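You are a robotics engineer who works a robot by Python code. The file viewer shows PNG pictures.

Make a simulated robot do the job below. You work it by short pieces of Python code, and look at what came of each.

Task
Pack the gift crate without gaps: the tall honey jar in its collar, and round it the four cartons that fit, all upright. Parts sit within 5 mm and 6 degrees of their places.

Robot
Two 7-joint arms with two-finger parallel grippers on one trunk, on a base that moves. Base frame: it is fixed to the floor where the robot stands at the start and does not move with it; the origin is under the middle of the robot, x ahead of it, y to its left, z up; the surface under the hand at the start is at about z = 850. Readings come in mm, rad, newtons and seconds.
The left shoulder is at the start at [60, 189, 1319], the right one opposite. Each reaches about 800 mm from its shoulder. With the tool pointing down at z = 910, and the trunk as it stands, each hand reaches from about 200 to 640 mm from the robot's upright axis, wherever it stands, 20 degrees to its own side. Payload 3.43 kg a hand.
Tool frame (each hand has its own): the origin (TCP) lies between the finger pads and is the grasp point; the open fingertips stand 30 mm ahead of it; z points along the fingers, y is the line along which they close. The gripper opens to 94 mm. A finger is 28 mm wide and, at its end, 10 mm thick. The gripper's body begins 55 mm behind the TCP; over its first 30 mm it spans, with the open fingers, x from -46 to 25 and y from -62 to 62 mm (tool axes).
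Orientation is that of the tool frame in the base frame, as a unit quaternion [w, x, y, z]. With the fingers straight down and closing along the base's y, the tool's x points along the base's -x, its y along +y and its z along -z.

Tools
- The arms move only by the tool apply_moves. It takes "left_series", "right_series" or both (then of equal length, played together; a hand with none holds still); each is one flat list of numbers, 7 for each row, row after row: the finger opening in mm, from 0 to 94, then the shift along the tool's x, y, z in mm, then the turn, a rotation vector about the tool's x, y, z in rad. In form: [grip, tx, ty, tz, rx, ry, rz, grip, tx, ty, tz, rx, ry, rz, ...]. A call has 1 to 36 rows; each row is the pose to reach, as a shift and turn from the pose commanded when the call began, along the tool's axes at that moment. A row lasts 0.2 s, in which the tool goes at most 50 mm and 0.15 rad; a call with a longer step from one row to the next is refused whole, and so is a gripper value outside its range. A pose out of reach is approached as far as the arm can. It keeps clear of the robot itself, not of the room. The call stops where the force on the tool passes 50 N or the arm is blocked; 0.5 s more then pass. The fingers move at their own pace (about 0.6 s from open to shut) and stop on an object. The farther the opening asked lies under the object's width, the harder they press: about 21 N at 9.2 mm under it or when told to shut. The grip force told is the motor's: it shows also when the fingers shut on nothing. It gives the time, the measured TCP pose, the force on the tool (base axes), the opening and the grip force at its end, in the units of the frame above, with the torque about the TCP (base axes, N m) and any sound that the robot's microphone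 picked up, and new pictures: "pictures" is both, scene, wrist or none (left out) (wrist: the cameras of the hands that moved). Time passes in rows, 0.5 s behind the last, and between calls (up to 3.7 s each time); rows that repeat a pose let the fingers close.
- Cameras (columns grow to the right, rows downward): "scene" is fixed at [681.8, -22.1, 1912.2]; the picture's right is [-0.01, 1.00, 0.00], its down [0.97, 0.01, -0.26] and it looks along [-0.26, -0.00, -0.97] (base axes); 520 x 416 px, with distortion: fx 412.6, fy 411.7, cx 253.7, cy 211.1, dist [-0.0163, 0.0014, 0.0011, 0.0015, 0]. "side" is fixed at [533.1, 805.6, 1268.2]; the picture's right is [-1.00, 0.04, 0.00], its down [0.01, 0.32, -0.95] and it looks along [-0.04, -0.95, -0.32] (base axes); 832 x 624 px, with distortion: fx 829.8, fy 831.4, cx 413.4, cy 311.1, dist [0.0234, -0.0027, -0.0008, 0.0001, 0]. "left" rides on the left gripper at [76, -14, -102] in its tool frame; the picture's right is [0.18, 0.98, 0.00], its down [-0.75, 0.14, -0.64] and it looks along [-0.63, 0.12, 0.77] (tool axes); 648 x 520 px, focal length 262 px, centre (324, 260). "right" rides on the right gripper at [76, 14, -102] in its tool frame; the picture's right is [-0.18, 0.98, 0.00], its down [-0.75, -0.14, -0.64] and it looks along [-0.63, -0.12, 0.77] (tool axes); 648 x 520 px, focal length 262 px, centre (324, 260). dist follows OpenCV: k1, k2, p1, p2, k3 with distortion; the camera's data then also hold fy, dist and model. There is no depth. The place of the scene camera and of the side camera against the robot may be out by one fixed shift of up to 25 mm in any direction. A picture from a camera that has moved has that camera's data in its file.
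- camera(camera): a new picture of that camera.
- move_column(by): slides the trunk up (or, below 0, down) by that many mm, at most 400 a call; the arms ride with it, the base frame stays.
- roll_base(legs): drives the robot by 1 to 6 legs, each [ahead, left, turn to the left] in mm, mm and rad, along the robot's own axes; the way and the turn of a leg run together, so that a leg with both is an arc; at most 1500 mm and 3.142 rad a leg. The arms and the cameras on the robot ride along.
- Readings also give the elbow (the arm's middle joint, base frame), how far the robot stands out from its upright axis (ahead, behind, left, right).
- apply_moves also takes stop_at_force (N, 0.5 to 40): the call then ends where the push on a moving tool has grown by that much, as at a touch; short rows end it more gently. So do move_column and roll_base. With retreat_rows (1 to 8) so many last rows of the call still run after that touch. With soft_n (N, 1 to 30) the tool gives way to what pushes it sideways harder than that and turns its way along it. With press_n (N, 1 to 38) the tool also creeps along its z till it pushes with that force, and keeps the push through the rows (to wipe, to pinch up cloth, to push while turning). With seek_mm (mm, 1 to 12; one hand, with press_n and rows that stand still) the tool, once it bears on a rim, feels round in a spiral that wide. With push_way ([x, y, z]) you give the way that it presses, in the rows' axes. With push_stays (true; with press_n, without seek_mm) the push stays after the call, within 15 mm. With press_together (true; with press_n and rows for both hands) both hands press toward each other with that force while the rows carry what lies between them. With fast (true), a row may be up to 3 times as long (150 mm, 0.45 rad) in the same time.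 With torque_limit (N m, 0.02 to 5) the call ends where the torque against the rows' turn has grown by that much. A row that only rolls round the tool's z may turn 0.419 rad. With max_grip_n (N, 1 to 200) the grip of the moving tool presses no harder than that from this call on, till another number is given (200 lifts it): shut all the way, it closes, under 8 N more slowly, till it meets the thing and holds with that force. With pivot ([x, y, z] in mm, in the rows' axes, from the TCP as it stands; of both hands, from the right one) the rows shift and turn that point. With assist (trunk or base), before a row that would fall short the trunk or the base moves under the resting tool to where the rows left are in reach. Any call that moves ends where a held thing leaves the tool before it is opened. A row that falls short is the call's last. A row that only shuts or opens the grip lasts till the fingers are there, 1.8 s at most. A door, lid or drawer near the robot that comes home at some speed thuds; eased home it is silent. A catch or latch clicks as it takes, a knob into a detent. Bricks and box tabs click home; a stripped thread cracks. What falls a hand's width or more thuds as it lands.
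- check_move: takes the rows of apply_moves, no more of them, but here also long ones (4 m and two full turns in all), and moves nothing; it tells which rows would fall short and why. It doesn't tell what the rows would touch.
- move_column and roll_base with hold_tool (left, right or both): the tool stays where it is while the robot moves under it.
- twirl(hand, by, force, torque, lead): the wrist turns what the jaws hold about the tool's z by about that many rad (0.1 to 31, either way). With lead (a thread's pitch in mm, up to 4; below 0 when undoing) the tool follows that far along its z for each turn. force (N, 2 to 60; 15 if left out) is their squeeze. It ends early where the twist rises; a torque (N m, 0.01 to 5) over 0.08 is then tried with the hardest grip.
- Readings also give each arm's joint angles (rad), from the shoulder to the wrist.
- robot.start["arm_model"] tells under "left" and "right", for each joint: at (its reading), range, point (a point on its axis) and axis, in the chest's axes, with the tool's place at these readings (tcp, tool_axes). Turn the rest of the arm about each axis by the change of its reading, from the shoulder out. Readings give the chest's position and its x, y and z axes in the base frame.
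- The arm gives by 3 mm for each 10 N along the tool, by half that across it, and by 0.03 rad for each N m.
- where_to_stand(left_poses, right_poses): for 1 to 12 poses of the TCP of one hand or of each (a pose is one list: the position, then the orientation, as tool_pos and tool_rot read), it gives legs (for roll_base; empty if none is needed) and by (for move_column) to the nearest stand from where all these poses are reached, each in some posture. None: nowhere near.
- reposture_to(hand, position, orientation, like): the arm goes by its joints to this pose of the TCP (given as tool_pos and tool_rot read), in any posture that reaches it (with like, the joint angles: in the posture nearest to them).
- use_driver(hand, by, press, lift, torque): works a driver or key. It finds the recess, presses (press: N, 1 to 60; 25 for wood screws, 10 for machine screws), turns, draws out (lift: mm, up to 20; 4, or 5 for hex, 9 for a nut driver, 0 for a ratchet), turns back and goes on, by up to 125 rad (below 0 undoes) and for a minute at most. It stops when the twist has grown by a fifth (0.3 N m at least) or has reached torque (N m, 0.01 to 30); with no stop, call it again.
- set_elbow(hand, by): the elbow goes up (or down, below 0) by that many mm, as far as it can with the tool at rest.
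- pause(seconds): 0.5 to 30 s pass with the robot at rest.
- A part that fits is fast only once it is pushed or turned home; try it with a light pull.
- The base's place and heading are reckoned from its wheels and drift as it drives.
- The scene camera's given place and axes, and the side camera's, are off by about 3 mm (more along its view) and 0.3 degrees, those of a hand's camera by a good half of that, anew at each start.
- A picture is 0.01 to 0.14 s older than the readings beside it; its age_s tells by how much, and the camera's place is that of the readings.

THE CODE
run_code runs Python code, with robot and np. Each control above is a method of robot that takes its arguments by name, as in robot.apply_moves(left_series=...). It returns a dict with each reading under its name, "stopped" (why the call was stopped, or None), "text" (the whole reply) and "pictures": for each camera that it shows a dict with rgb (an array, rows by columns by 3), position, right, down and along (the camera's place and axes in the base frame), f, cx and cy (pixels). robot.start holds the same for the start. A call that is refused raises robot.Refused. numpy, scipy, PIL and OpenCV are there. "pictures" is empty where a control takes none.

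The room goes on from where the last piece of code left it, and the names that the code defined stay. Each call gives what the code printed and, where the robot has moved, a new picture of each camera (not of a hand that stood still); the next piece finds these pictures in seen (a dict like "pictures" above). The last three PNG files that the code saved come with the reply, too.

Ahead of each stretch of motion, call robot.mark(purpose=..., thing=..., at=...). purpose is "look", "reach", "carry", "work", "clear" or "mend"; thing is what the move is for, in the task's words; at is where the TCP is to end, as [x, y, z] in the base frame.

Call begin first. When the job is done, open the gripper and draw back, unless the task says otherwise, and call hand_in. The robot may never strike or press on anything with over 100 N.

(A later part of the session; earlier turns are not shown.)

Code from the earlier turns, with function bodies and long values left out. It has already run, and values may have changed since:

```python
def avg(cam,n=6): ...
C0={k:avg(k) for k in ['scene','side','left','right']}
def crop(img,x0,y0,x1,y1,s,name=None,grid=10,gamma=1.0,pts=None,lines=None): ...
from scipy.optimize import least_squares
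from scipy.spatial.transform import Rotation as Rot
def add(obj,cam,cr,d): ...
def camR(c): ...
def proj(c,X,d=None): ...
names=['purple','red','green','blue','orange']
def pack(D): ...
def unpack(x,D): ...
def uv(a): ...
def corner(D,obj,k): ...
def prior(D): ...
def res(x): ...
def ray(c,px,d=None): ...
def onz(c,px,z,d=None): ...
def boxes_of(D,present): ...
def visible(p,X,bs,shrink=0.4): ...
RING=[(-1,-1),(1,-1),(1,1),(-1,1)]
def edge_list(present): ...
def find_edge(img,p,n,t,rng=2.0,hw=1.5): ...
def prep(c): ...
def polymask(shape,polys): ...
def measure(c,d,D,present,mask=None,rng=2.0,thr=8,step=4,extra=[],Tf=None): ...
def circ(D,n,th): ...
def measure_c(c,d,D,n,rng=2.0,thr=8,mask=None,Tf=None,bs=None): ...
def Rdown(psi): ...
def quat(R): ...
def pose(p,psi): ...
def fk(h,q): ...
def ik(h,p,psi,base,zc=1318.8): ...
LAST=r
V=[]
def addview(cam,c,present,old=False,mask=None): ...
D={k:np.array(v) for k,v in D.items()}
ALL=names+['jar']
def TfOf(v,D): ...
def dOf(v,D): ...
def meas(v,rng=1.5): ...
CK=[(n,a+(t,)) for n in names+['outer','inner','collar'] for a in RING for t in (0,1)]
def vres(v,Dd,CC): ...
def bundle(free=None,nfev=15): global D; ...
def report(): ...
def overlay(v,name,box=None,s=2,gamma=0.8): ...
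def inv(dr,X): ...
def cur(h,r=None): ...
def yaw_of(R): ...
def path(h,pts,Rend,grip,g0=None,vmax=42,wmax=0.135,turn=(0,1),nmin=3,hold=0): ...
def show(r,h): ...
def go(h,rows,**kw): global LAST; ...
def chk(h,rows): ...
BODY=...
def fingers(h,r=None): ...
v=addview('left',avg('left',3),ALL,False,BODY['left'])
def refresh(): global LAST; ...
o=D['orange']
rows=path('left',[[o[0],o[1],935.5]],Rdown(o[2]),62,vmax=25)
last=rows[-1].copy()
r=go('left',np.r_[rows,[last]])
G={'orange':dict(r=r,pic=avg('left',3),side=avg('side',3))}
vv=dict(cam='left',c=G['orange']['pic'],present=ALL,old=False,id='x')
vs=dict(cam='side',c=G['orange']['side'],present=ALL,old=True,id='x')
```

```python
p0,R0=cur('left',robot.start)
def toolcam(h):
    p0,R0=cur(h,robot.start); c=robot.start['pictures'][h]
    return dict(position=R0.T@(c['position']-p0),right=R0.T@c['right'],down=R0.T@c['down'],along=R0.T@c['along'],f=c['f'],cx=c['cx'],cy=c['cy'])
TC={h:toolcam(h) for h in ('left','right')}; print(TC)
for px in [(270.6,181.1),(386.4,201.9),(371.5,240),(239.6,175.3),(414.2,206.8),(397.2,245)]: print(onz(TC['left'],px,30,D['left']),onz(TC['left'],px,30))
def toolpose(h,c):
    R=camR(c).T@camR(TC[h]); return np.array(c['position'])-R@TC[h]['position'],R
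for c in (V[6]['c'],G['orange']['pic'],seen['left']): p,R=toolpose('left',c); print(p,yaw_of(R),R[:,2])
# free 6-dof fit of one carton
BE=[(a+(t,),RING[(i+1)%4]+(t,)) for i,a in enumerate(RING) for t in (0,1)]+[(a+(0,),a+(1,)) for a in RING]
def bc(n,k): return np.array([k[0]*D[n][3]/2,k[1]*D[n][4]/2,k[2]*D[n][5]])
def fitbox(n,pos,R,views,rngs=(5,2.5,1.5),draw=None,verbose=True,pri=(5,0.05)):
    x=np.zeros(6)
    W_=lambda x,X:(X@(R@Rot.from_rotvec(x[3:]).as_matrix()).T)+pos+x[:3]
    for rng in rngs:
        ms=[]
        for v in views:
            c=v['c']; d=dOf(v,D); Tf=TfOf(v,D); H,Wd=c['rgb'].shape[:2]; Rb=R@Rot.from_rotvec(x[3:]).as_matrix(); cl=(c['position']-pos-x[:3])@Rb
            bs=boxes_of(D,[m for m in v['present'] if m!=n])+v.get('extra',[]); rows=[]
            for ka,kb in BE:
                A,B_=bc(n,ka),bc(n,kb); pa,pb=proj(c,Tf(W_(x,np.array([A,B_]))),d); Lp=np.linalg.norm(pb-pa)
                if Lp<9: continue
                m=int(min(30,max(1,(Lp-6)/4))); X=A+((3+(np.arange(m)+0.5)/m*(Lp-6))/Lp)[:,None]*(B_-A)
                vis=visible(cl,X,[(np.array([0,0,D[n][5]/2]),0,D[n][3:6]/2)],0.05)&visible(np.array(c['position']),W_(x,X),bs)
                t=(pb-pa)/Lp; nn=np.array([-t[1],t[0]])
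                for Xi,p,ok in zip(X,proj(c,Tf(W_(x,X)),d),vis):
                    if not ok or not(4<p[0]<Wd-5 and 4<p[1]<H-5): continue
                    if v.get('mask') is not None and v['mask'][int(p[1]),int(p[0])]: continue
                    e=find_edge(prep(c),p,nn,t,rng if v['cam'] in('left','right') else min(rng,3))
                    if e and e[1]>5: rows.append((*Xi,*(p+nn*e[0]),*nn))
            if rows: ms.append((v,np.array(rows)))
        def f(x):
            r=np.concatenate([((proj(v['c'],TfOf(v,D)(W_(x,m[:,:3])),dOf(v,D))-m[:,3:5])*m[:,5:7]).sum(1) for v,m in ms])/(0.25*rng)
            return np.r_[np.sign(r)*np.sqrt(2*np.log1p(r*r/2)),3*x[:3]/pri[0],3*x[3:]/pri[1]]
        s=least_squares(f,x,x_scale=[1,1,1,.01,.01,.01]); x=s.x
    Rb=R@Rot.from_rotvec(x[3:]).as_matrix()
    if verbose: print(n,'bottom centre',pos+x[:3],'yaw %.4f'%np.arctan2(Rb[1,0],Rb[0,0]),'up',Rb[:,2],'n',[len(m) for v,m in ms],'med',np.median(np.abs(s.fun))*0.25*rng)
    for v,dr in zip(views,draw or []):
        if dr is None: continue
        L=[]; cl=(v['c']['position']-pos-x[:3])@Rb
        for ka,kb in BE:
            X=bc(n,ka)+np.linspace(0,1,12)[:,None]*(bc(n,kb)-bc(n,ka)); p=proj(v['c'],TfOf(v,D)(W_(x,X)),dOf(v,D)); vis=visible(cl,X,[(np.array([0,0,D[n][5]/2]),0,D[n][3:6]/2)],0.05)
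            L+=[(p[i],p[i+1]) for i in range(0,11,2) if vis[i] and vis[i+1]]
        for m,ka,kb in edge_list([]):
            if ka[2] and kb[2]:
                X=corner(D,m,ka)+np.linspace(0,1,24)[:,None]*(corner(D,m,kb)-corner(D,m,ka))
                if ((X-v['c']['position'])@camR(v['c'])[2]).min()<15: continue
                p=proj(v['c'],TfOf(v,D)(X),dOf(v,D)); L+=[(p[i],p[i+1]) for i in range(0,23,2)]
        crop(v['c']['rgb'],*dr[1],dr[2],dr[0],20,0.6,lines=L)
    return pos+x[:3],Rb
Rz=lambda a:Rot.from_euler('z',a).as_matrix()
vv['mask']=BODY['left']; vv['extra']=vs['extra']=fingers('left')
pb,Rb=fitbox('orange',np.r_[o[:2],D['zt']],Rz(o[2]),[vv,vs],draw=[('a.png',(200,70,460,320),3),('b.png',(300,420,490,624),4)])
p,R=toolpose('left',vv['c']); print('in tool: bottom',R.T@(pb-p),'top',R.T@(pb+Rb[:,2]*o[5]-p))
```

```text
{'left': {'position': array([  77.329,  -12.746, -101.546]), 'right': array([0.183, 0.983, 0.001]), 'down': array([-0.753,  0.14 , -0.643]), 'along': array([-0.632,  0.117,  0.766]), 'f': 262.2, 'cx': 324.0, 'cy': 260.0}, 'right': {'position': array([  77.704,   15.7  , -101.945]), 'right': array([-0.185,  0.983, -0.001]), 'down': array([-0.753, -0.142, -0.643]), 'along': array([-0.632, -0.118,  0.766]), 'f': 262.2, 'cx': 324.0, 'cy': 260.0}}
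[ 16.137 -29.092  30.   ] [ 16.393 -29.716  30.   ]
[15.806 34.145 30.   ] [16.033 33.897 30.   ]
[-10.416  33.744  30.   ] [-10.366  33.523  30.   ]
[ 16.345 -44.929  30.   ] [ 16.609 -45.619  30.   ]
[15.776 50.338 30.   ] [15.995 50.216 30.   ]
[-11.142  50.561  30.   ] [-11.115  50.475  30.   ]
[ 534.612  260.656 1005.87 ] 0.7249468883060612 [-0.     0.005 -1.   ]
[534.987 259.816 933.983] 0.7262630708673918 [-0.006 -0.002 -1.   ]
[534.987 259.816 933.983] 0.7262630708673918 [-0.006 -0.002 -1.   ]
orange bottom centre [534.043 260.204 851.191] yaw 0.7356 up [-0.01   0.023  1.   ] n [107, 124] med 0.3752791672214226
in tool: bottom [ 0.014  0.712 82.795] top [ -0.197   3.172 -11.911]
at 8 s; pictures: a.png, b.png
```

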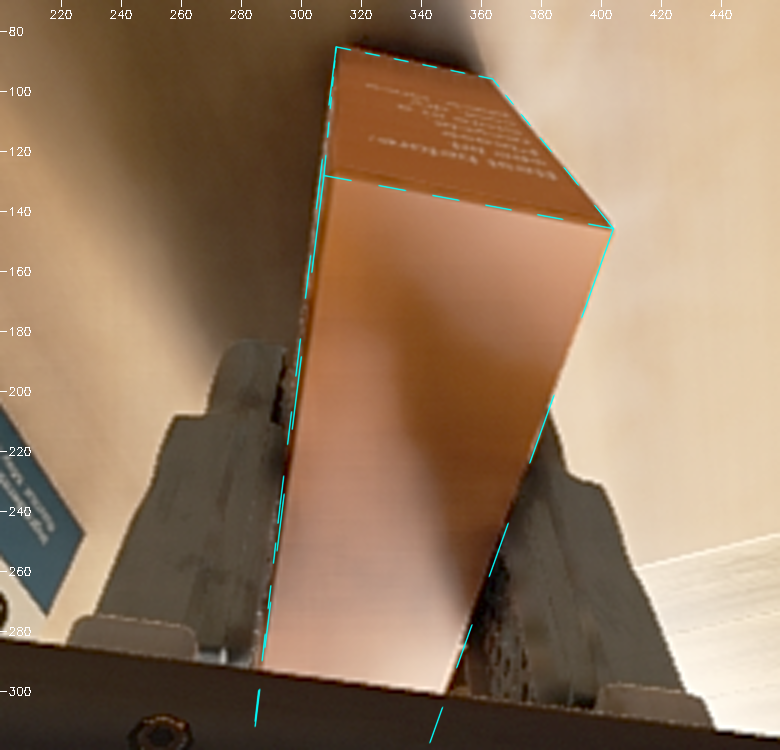

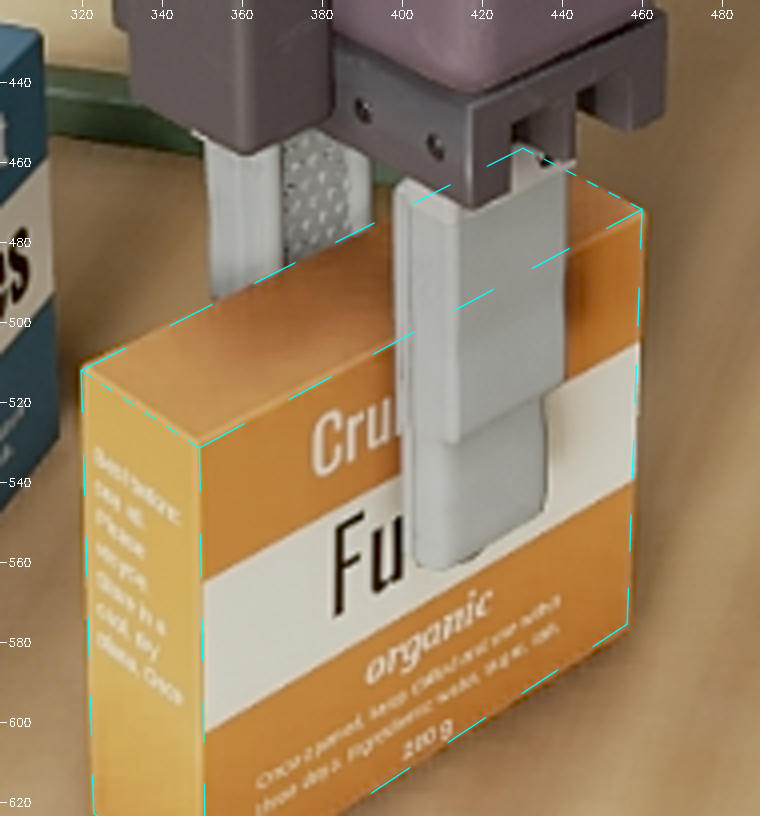

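```python
TC['left']['position']=TC['left']['position']-np.array([2.7,2.6,0])
def meas_pose(h,r=None):
    r=r or LAST; q=r[h+'_tool_rot']; return np.array(r[h+'_tool_pos'],float),Rot.from_quat([q[1],q[2],q[3],q[0]]).as_matrix()
CMD={h:meas_pose(h) for h in ('left','right')}
CMD['left']=(np.array([533.0,260.2,933.0]),Rot.from_rotvec([-0.003,0.003,0]).as_matrix()@Rdown(0.726)); print(CMD['left'][1][:,2])
def cur(h,r=None): return meas_pose(h,r) if r is not None else CMD[h]
def track(h,rows,r):
    p,R=CMD[h]; pm,Rm=meas_pose(h,r)
    if r['stopped']: CMD[h]=(pm,Rm); return
    p=p+R@rows[-1][1:4]; R=R@Rot.from_rotvec(rows[-1][4:7]).as_matrix()
    CMD[h]=(p+0.3*(pm-p),R@Rot.from_rotvec(0.3*Rot.from_matrix(R.T@Rm).as_rotvec()).as_matrix())
def go(h,rows,**kw):
    global LAST
    rows=np.array(rows,float); r=robot.apply_moves(**{h+'_series':[float(x) for x in np.ravel(rows)]},**kw); LAST=r; show(r,h); track(h,rows,r); return r
def slot(n,gap_end=1.5):
    cx,cy,a,L,W=D['crate'][:5]; u,v=uv(a); cu,cv_,l,w=D['collar'][:4]; ln=D[n][3]
    if n=='orange': U,Vv,ya=(L/2+cu+l/2)/2,-W/2+gap_end+ln/2,a-np.pi/2
    if n=='green': U,Vv,ya=(-L/2+cu-l/2)/2,W/2-gap_end-ln/2,a-np.pi/2
    if n=='blue': U,Vv,ya=L/2-gap_end-ln/2,(W/2+cv_+w/2)/2,a
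    if n=='purple': U,Vv,ya=-L/2+gap_end+ln/2,(-W/2+cv_-w/2)/2,a
    return np.array([cx,cy,D['crate'][7]])+u*U+v*Vv,ya
S,ya=slot('orange'); print(S,ya)
p=CMD['left'][0]
rows=path('left',[[p[0],p[1],1065],[S[0]-20,S[1]+40,1085],[S[0],S[1],1030],[S[0],S[1],998]],Rdown(ya),20,turn=(0.12,0.85),vmax=38); print(len(rows))
W_=rows[:,1:4]@CMD['left'][1].T+p; print(W_.round(0).tolist())
robot.mark(purpose='carry',thing='orange Fudge carton',at=[float(S[0]),float(S[1]),941.])
r=go('left',rows)
```

```text
[-0.003 -0.003 -1.   ]
[628.654 -23.826 858.366] -0.33922301795940335
18
[[533.0, 260.0, 936.0], [533.0, 260.0, 946.0], [534.0, 258.0, 963.0], [535.0, 254.0, 986.0], [538.0, 244.0, 1014.0], [544.0, 224.0, 1040.0], [552.0, 198.0, 1059.0], [562.0, 168.0, 1070.0], [571.0, 136.0, 1075.0], [581.0, 104.0, 1077.0], [592.0, 72.0, 1078.0], [602.0, 41.0, 1075.0], [613.0, 10.0, 1068.0], [622.0, -10.0, 1048.0], [626.0, -19.0, 1027.0], [628.0, -23.0, 1011.0], [629.0, -24.0, 1001.0], [629.0, -24.0, 998.0]]
left t 12.3 pos [631.  -23.8 997.9] yaw -0.3415 z-axis [ 0.007  0.003 -1.   ] F [0.2, 0.0, -2.2] M [-0.01, 0.02, -0.02] open 36.5 21.2 stopped None []
at 12 s; pictures: scene, left, side
```

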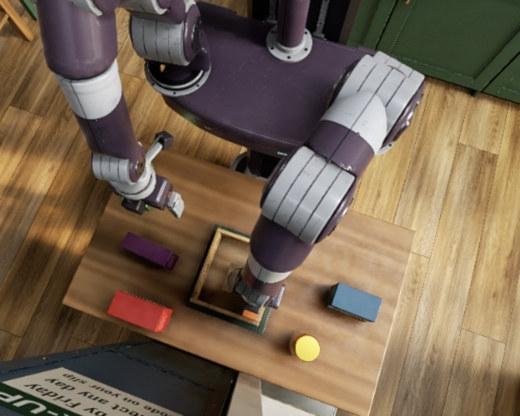

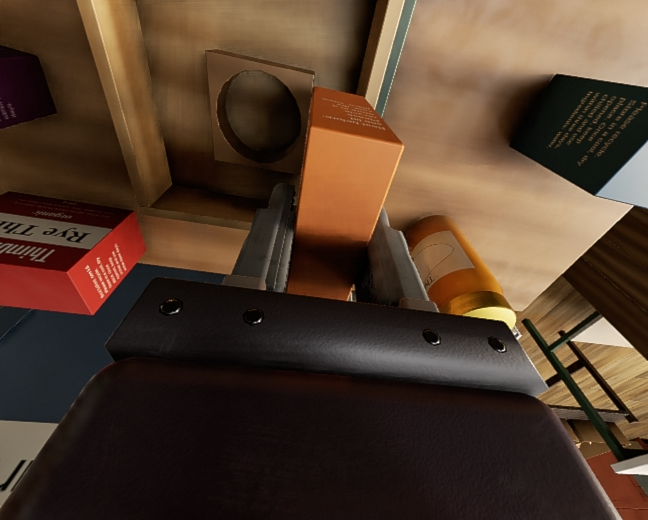

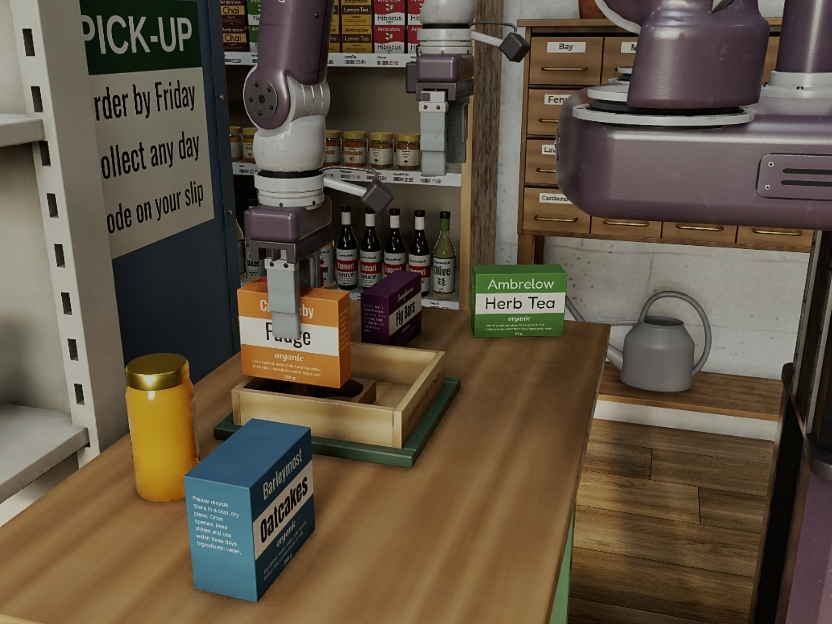

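```python
PRES=['purple','red','green','blue','jar']
def localize(v,rngs=(4,2.5,1.5,1.2)):
    CC=np.array([corner(D,*k) for k in CK])
    for rng in rngs:
        meas(v,rng)
        def f(x):
            Dd=dict(D); Dd[v['id']]=x; r=vres(v,Dd,CC)/(0.25*rng)
            return np.r_[np.sign(r)*np.sqrt(2*np.log1p(r*r/2)),3*x/([1.0]*3+[0.004]*3)]
        s=least_squares(f,D[v['id']],x_scale=[1,1,1,.005,.005,.005]); D[v['id']]=s.x
    print('localized',v['id'],s.x,len(s.fun),np.median(np.abs(s.fun))*0.25*rng)
def hover_measure(h,n,zg,useside=True,box=(120,0,480,320),sbox=(210,260,470,460)):
    c=avg(h,4); p,R=toolpose(h,c); print('tool by camera',p,yaw_of(R),R[:,2])
    fb=fingers(h,LAST); v=addview(h,c,PRES,False,BODY[h]); v['extra']=fb+[(p+R@[0,0,zg-D[n][5]/2],yaw_of(R),D[n][3:6]/2+2.5)]
    localize(v); v2=dict(v); v2['extra']=fb
    vs=dict(cam='side',c=avg('side',4),present=PRES,old=True,id='x',extra=fb)
    S,ya=slot(n); u,v_=uv(D['crate'][2]); out=[]
    for views in ([v2],[v2,vs]) if useside else ([v2],):
        pb,Rb=fitbox(n,p+R@[0,0,zg],R@np.diag([-1.,1,-1]),views,draw=[('a.png',box,3),('b.png',sbox,4)])
        print('   off slot (long, across)',(Rz(ya).T@(pb-S)),'dyaw %.4f'%(np.arctan2(Rb[1,0],Rb[0,0])-ya),'up in slot axes',Rz(ya).T@Rb[:,2],'in tool',R.T@(pb-p)); out.append((pb,Rb))
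    return out
out=hover_measure('left','orange',83)
```

```text
tool by camera [629.014 -21.429 999.374] -0.33797411458986604 [ 0.006  0.004 -1.   ]
localized v7 [-1.181 -1.046 -1.816 -0.002  0.001  0.001] 489 0.1959534629650845
orange bottom centre [629.461 -24.333 915.093] yaw -0.3465 up [0.001 0.014 1.   ] n [80] med 0.23526306027611632
   off slot (long, across) [ 0.93  -0.21  56.726] dyaw -0.0072 up in slot axes [-0.003  0.014  1.   ] in tool [-1.02  -3.108 84.269]
orange bottom centre [629.33  -23.846 917.111] yaw -0.3419 up [-0.004  0.006  1.   ] n [71, 107] med 0.1738591072542588
   off slot (long, across) [ 0.644  0.205 58.745] dyaw -0.0026 up in slot axes [-0.005  0.004  1.   ] in tool [-0.743 -2.68  82.252]
at 12 s; pictures: a.png, b.png
```

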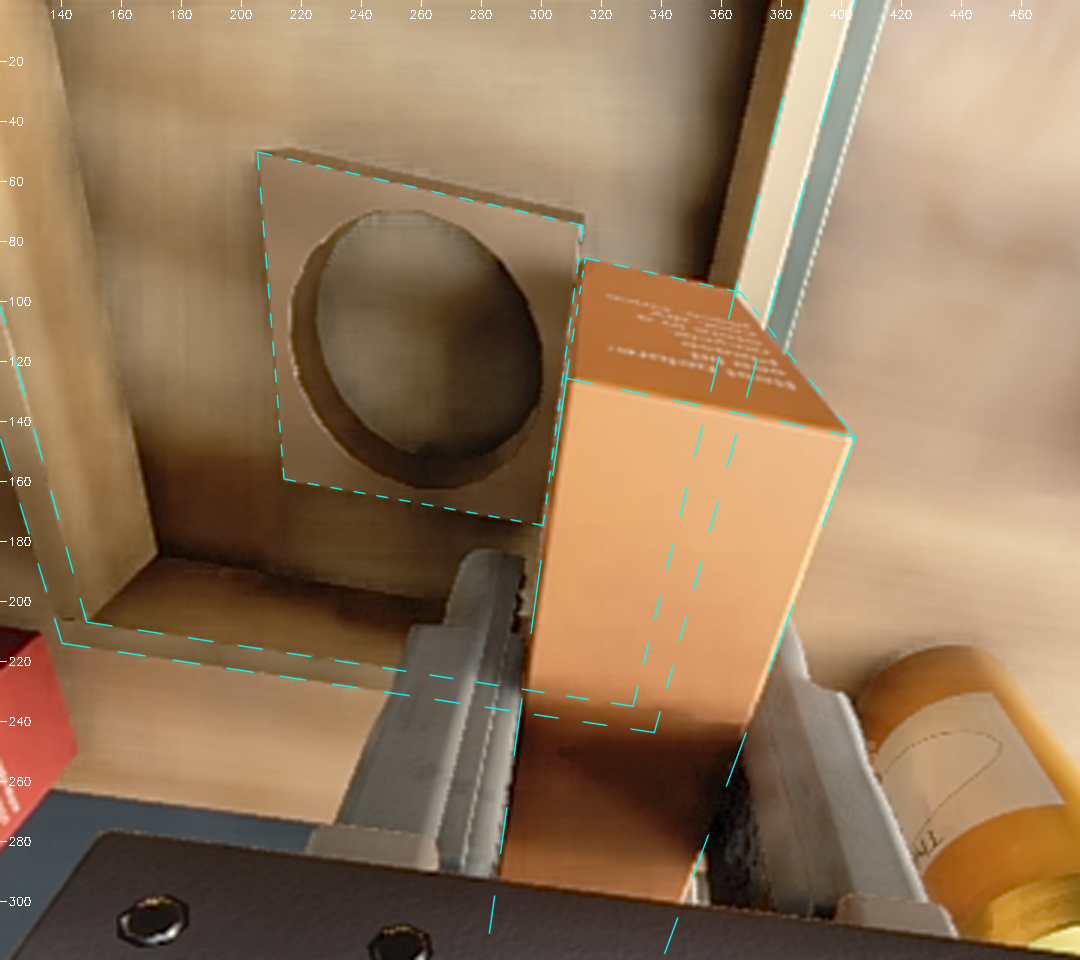

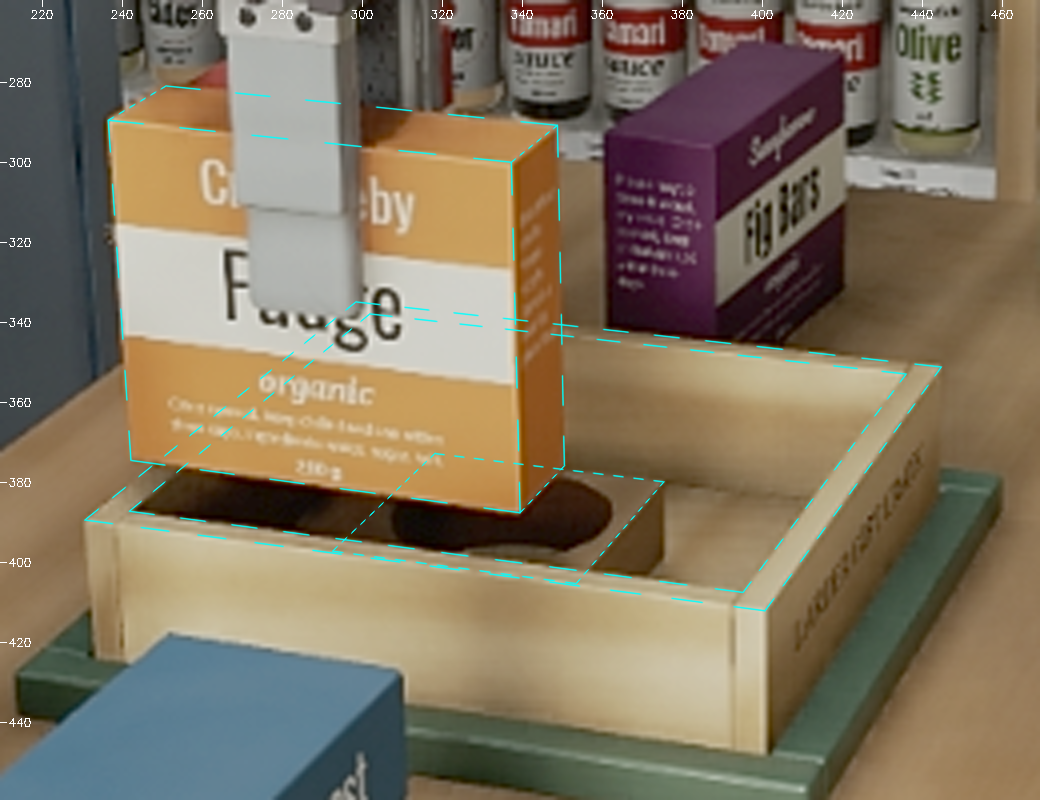

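```python
def insert_rows(h,n,pb,Rb,grip,keys,S=None,ya=None,over=1.5,steps=None):
    # keys: (height above floor, long offset, across offset), falling heights
    if S is None: S,ya=slot(n)
    p0,R0=CMD[h]; off0=Rz(ya).T@(pb-S); h0=off0[2]
    hs=list(np.linspace(h0,5,int(np.ceil((h0-5)/5))+1)[1:])+list(np.linspace(5,-over,4)[1:])
    K=np.array([[h0,off0[0],off0[1]]]+list(keys))[::-1]; rv=Rot.from_matrix(Rz(ya)@Rb.T).as_rotvec(); rows=[]
    for hh in hs:
        f=np.clip((h0-hh)/(h0-keys[0][0]),0,1); dR=Rot.from_rotvec(rv*f).as_matrix()
        b=S+Rz(ya)@[np.interp(hh,K[:,0],K[:,1]),np.interp(hh,K[:,0],K[:,2]),hh]; p=b+dR@(p0-pb)
        rows.append([grip,*(R0.T@(p-p0)),*Rot.from_matrix(R0.T@dR@R0).as_rotvec()])
    return np.array(rows)
pb,Rb=out[1]
rows=insert_rows('left','orange',pb,Rb,20,[(51,-1.3,-1.0),(41,-1.3,-1.0),(30,0,0.1),(-5,0,0.1)])
r=go('left',rows,stop_at_force=5); print(r['text'][:200])
out=hover_measure('left','orange',83,sbox=(210,300,470,480))
```

```text
left t 15.3 pos [629.7 -24.3 941.6] yaw -0.3418 z-axis [-0.003  0.009 -1.   ] F [0.7, 0.2, 1.9] M [0.15, 0.03, 0.0] open 36.5 21.3 stopped None []
time: 15.3
left_tool_pos: [629.7, -24.3, 941.6]
left_tool_rot: [-0.002, 0.17, 0.985, 0.004]
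left_wrist_force: [0.7, 0.2, 1.9]
left_moment: [0.15, 0.03, 0.0]
left_opening: 36.5
left_finger_force: 21.3

tool by camera [627.612 -22.718 943.098] -0.3383171183157729 [-0.004  0.008 -1.   ]
localized v8 [-0.564 -0.072  1.529 -0.001  0.004 -0.008] 185 0.3296751770014586
orange bottom centre [627.605 -25.014 857.586] yaw -0.3511 up [0.005 0.019 1.   ] n [68] med 0.11793037033818957
   off slot (long, across) [-0.594 -1.47  -0.781] dyaw -0.0119 up in slot axes [-0.002  0.019  1.   ] in tool [-1.272 -2.676 85.492]
orange bottom centre [627.895 -24.769 859.345] yaw -0.3419 up [-0.002  0.015  1.   ] n [63, 61] med 0.20762672982975464
   off slot (long, across) [-0.401 -1.142  0.979] dyaw -0.0027 up in slot axes [-0.007  0.014  1.   ] in tool [-1.454 -2.338 83.733]
at 15 s; pictures: scene, left, side, a.png, b.png
```

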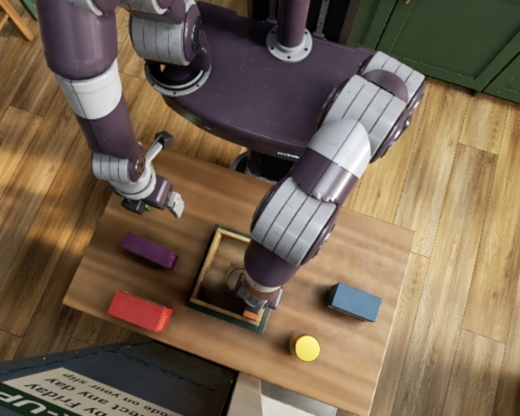

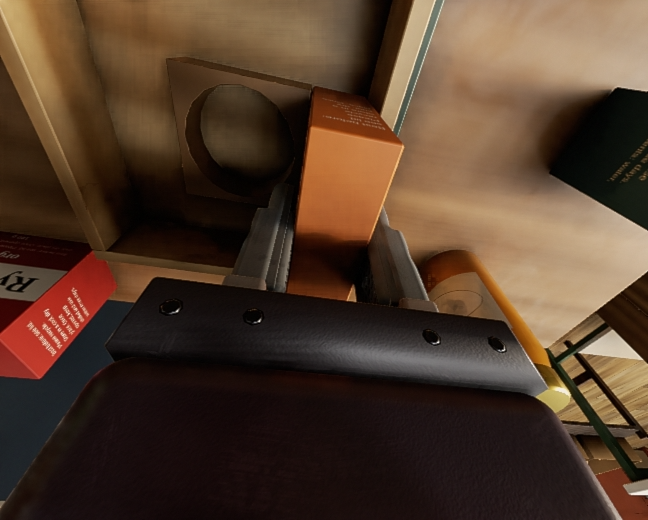

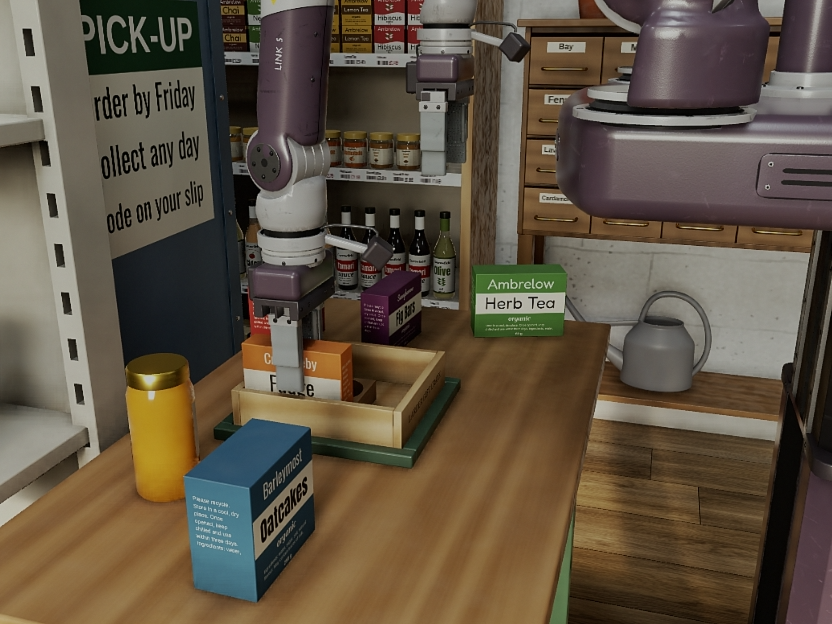

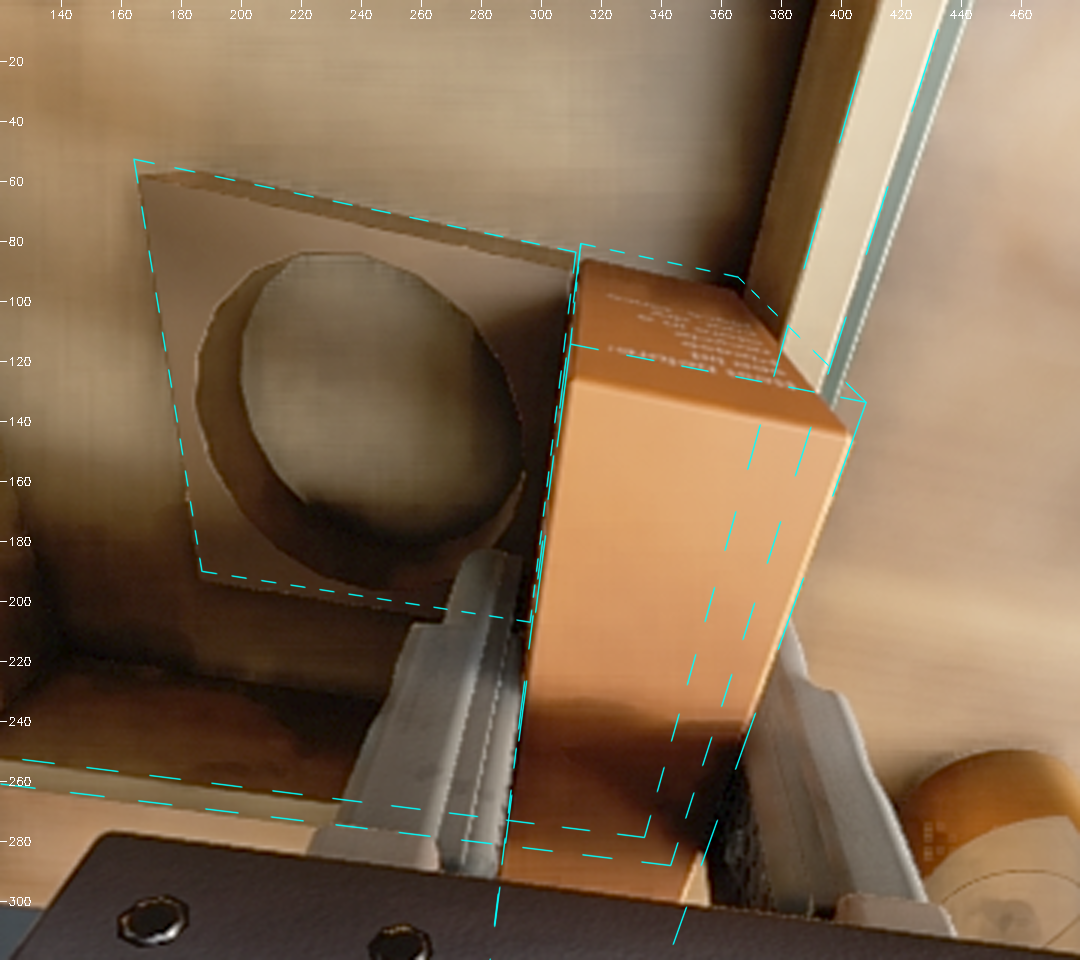

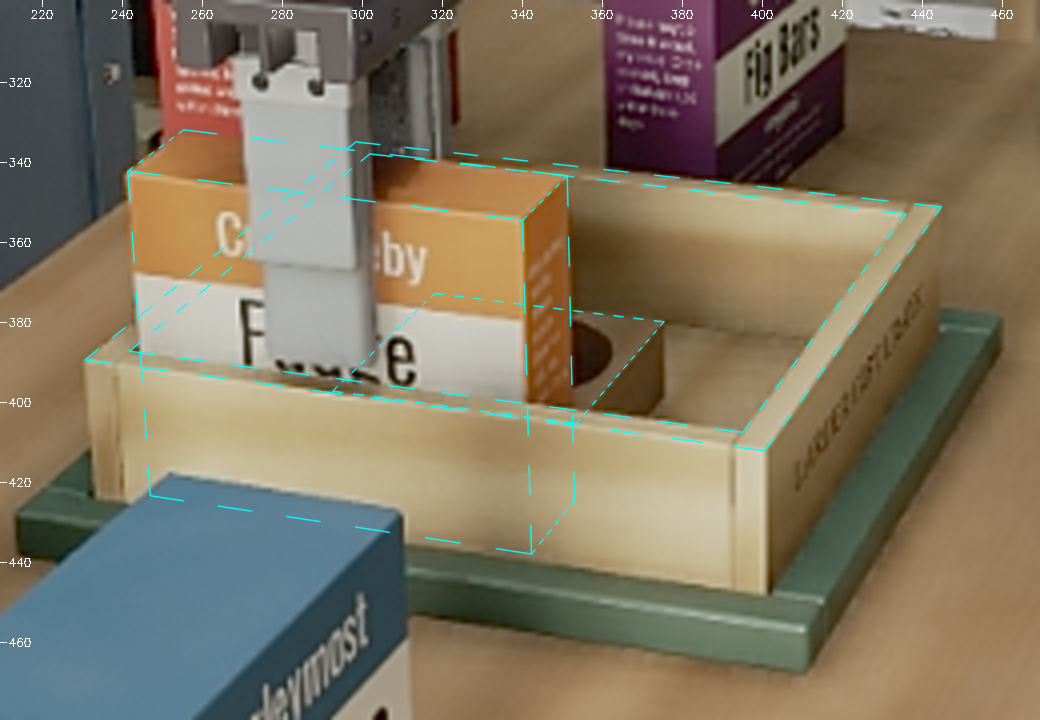

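```python
def dropview():
    v=V.pop(); D.pop(v['id'],None)
dropview()
ZB={n:0. for n in names}   # 1 when standing in the crate
_corner=corner
def corner(D,obj,k):
    X=_corner(D,obj,k)
    if obj in names and ZB[obj]: X=X+[0,0,D['crate'][7]-D['zt'][0]]
    return X
_boxes_of=boxes_of
def boxes_of(D,present):
    bs=_boxes_of(D,present); ns=[n for n in present if n in names]
    for i,n in enumerate(ns):
        if ZB[n]: bs[i]=(bs[i][0]+[0,0,D['crate'][7]-D['zt'][0]],bs[i][1],bs[i][2])
    return bs
D0={k:v.copy() for k,v in D.items()}
D['orange'][:3]=[628.2,-24.0,-0.341]; ZB['orange']=1
p=CMD['left'][0]; b=D['blue']; g=np.r_[b[:2],933.]-2*uv(b[2])[0]
robot.mark(purpose='clear',thing='orange Fudge carton',at=[float(x) for x in p])
go('left',[[60,0,0,0,0,0,0]])
p=CMD['left'][0]
rows=path('left',[[p[0],p[1],990],[p[0],p[1],1040],[g[0],g[1],1045],[g[0],g[1],985],g],Rdown(b[2]),86,60,turn=(0.12,0.8),vmax=38,wmax=0.145)
W_=rows[:,1:4]@CMD['left'][1].T+p; print(len(rows),np.c_[W_,rows[:,0],rows[:,6]].round(1).tolist())
chk('left',rows)
```

```text
left t 16.8 pos [629.5 -24.2 941.8] yaw -0.3395 z-axis [-0.005  0.009 -1.   ] F [-0.2, 0.6, 0.6] M [0.02, 0.0, -0.01] open 59.6 0.0 stopped None []
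26 [[629.3, -24.2, 941.2, 61.6, -0.0], [629.3, -24.2, 945.7, 63.2, -0.0], [629.3, -24.2, 953.0, 64.8, -0.0], [629.3, -24.2, 963.3, 66.4, -0.0], [629.3, -24.2, 976.6, 68.0, -0.0], [629.3, -24.2, 992.8, 69.6, -0.0], [629.3, -24.2, 1011.9, 71.2, -0.0], [630.0, -13.3, 1028.4, 72.8, -0.2], [631.3, 7.0, 1035.1, 74.4, -0.3], [632.7, 28.1, 1038.7, 76.0, -0.4], [634.1, 49.4, 1040.7, 77.6, -0.6], [635.5, 70.7, 1042.0, 79.2, -0.7], [636.9, 92.1, 1042.6, 80.8, -0.9], [638.3, 113.5, 1042.6, 82.4, -1.0], [639.6, 134.9, 1041.8, 84.0, -1.2], [641.0, 156.2, 1039.8, 85.6, -1.3], [642.4, 177.1, 1035.5, 86.0, -1.4], [643.6, 195.7, 1025.4, 86.0, -1.5], [643.9, 199.9, 1005.2, 86.0, -1.5], [643.9, 199.9, 986.0, 86.0, -1.5], [643.9, 199.9, 969.8, 86.0, -1.5], [643.9, 199.9, 956.6, 86.0, -1.5], [643.9, 199.9, 946.3, 86.0, -1.5], [643.9, 199.9, 938.9, 86.0, -1.5], [643.9, 199.9, 934.5, 86.0, -1.5], [643.9, 199.9, 933.0, 86.0, -1.5]]
every row is in reach
at 17 s; pictures: scene, left, side
```

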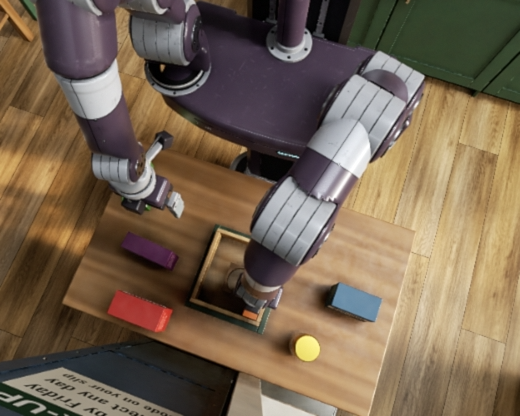

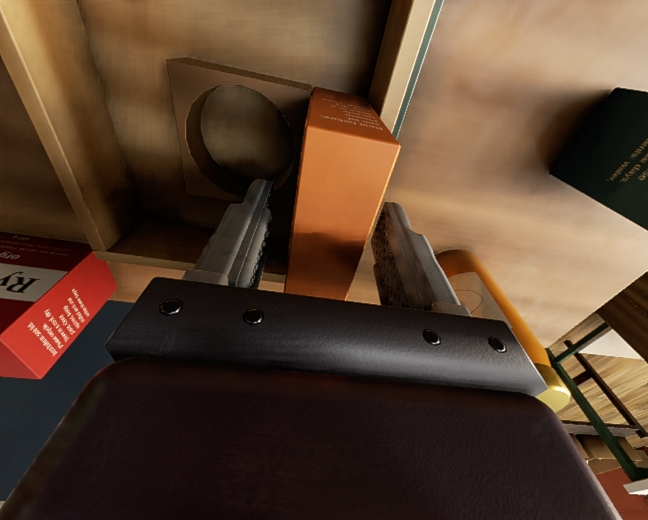

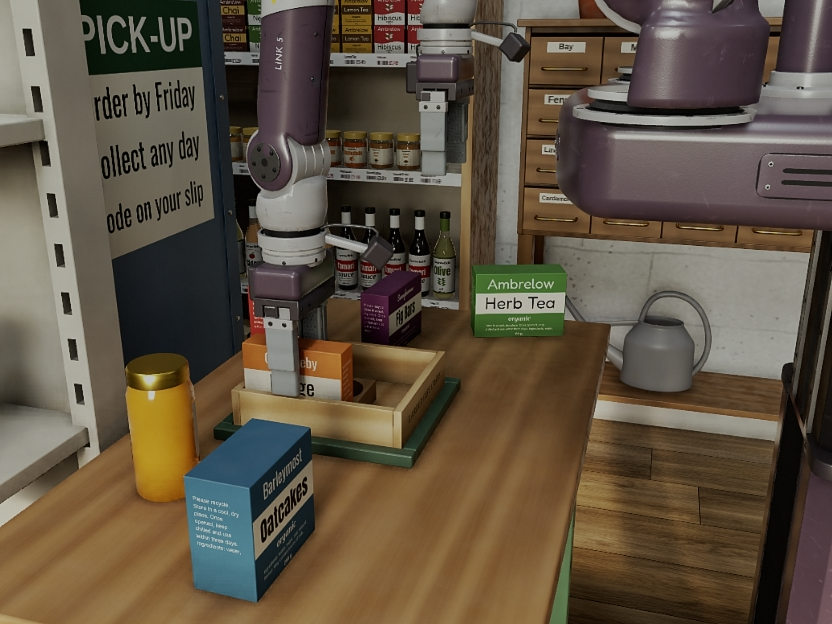

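```python
robot.mark(purpose='reach',thing='blue Oatcakes carton',at=[float(x) for x in g])
last=rows[-1].copy(); last[0]=48
r=go('left',np.r_[rows,[last]])
PRES=['purple','red','green','orange','jar']
c=avg('left',3); p,R=toolpose('left',c); print(p,yaw_of(R),R[:,2],CMD['left'][0])
vv=dict(cam='left',c=c,present=PRES,old=False,id='x',mask=BODY['left'],extra=fingers('left',LAST))
vs=dict(cam='side',c=avg('side',3),present=PRES,old=True,id='x',extra=fingers('left',LAST))
pb,Rb=fitbox('blue',np.r_[b[:2],D['zt']],Rz(b[2]),[vv],rngs=(8,5,2.5,1.5),draw=[('a.png',(180,40,480,320),3)]); print('in tool',R.T@(pb-p),R.T@Rb[:,2])
pb,Rb=fitbox('blue',np.r_[b[:2],D['zt']],Rz(b[2]),[vs],pri=(2,0.05))
```

```text
left t 23.5 pos [644.2 200.8 932.4] yaw 1.2038 z-axis [ 0.003 -0.005 -1.   ] F [2.1, 2.1, 3.8] M [-0.17, 0.08, 0.02] open 59.9 21.0 stopped None []
[640.89  199.226 934.194] 1.205751038763988 [ 0.003 -0.003 -1.   ] [643.974 200.177 932.82 ]
blue bottom centre [642.34  200.409 849.853] yaw 1.2032 up [-0.01   0.016  1.   ] n [106] med 0.11781658914915971
in tool [-1.744 -0.635 84.342] [-0.01   0.012 -1.   ]
blue bottom centre [642.37  200.751 849.714] yaw 1.2032 up [-0.011 -0.006  1.   ] n [133] med 0.1509598715050519
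at 23 s; pictures: scene, left, side, a.png
```

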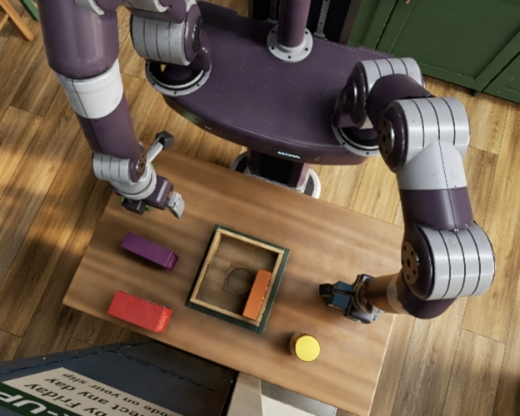

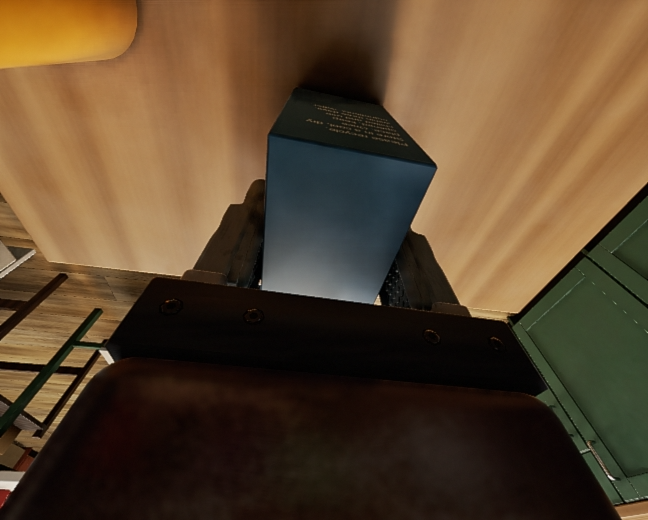

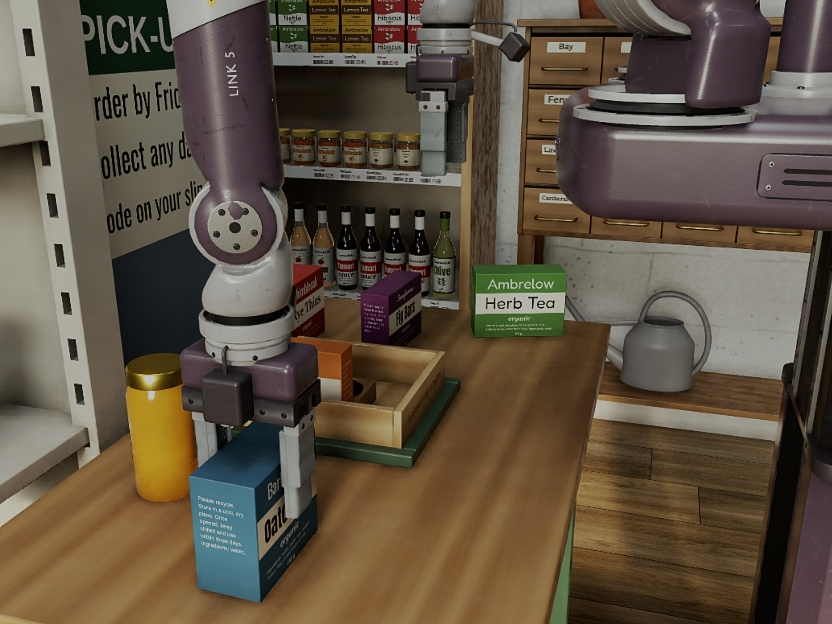

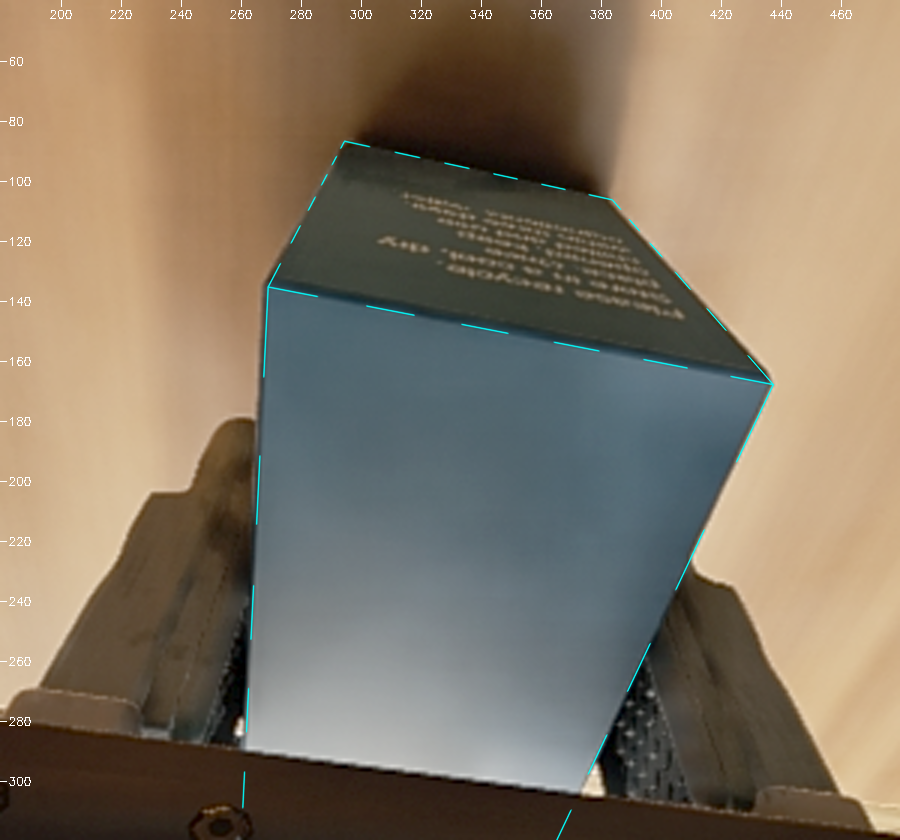

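```python
OFF={'left':np.array([2.3,-0.3,0]),'right':np.zeros(3)}
U,Vv=uv(D['crate'][2]); S,ya=slot('blue'); e=S+OFF['left']-1.7*U+2.5*Vv-1*U; e[2]=0; Z=np.array([0,0,1.])
p=CMD['left'][0]
rows=path('left',[[p[0],p[1],1020],e+110*U+22*Vv+1045*Z,e+8*Vv+1040*Z,e+998*Z],Rdown(ya),48,vmax=38)
W_=rows[:,1:4]@CMD['left'][1].T+p; print(np.c_[(W_-S)@U,(W_-S)@Vv,W_[:,2]].round(0).tolist()); chk('left',rows)
robot.mark(purpose='carry',thing='blue Oatcakes carton',at=[float(S[0]),float(S[1]),941.])
r=go('left',rows)
def localize(v,rngs=(7,4,2.5,1.5,1.2)):
    CC=np.array([corner(D,*k) for k in CK])
    for rng in rngs:
        meas(v,rng)
        def f(x):
            Dd=dict(D); Dd[v['id']]=x; r=vres(v,Dd,CC)/(0.3*rng)
            return np.r_[np.sign(r)*np.sqrt(2*np.log1p(r*r/2)),2*x/([2.0]*3+[0.005]*3)]
        s=least_squares(f,D[v['id']],x_scale=[1,1,1,.005,.005,.005]); D[v['id']]=s.x
    print('localized',v['id'],s.x,len(s.fun),np.median(np.abs(s.fun))*0.3*rng)
out=hover_measure('left','blue',84,box=(130,0,530,320))
```

```text
[[252.0, -26.0, 938.0], [251.0, -26.0, 953.0], [246.0, -24.0, 978.0], [228.0, -18.0, 1008.0], [198.0, -8.0, 1028.0], [164.0, 3.0, 1035.0], [127.0, 12.0, 1040.0], [90.0, 16.0, 1043.0], [53.0, 15.0, 1043.0], [19.0, 10.0, 1035.0], [2.0, 4.0, 1018.0], [-2.0, 1.0, 1003.0], [-2.0, 0.0, 998.0]]
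every row is in reach
left t 27.0 pos [533.5 -32.  996.1] yaw 1.2310 z-axis [ 0.  0. -1.] F [-0.6, 0.0, -2.4] M [-0.05, 0.03, 0.03] open 59.9 20.6 stopped None []
tool by camera [532.415 -31.733 997.38 ] 1.2314237291542043 [-0.002 -0.002 -1.   ]
localized v8 [ 1.74   0.149  0.173  0.005 -0.002  0.   ] 253 0.24516719370960796
blue bottom centre [532.318 -29.177 912.363] yaw 1.2301 up [-0.013  0.005  1.   ] n [88] med 0.10177001040797985
   off slot (long, across) [-1.171  3.005 53.997] dyaw -0.0014 up in slot axes [0.    0.014 1.   ] in tool [-2.591  0.878 85.011]
blue bottom centre [532.001 -29.436 915.378] yaw 1.2302 up [-0.008  0.008  1.   ] n [97, 95] med 0.23493532394021577
   off slot (long, across) [-1.521  3.217 57.012] dyaw -0.0013 up in slot axes [0.005 0.01  1.   ] in tool [-2.233  1.093 81.997]
at 27 s; pictures: scene, left, side, a.png, b.png
```

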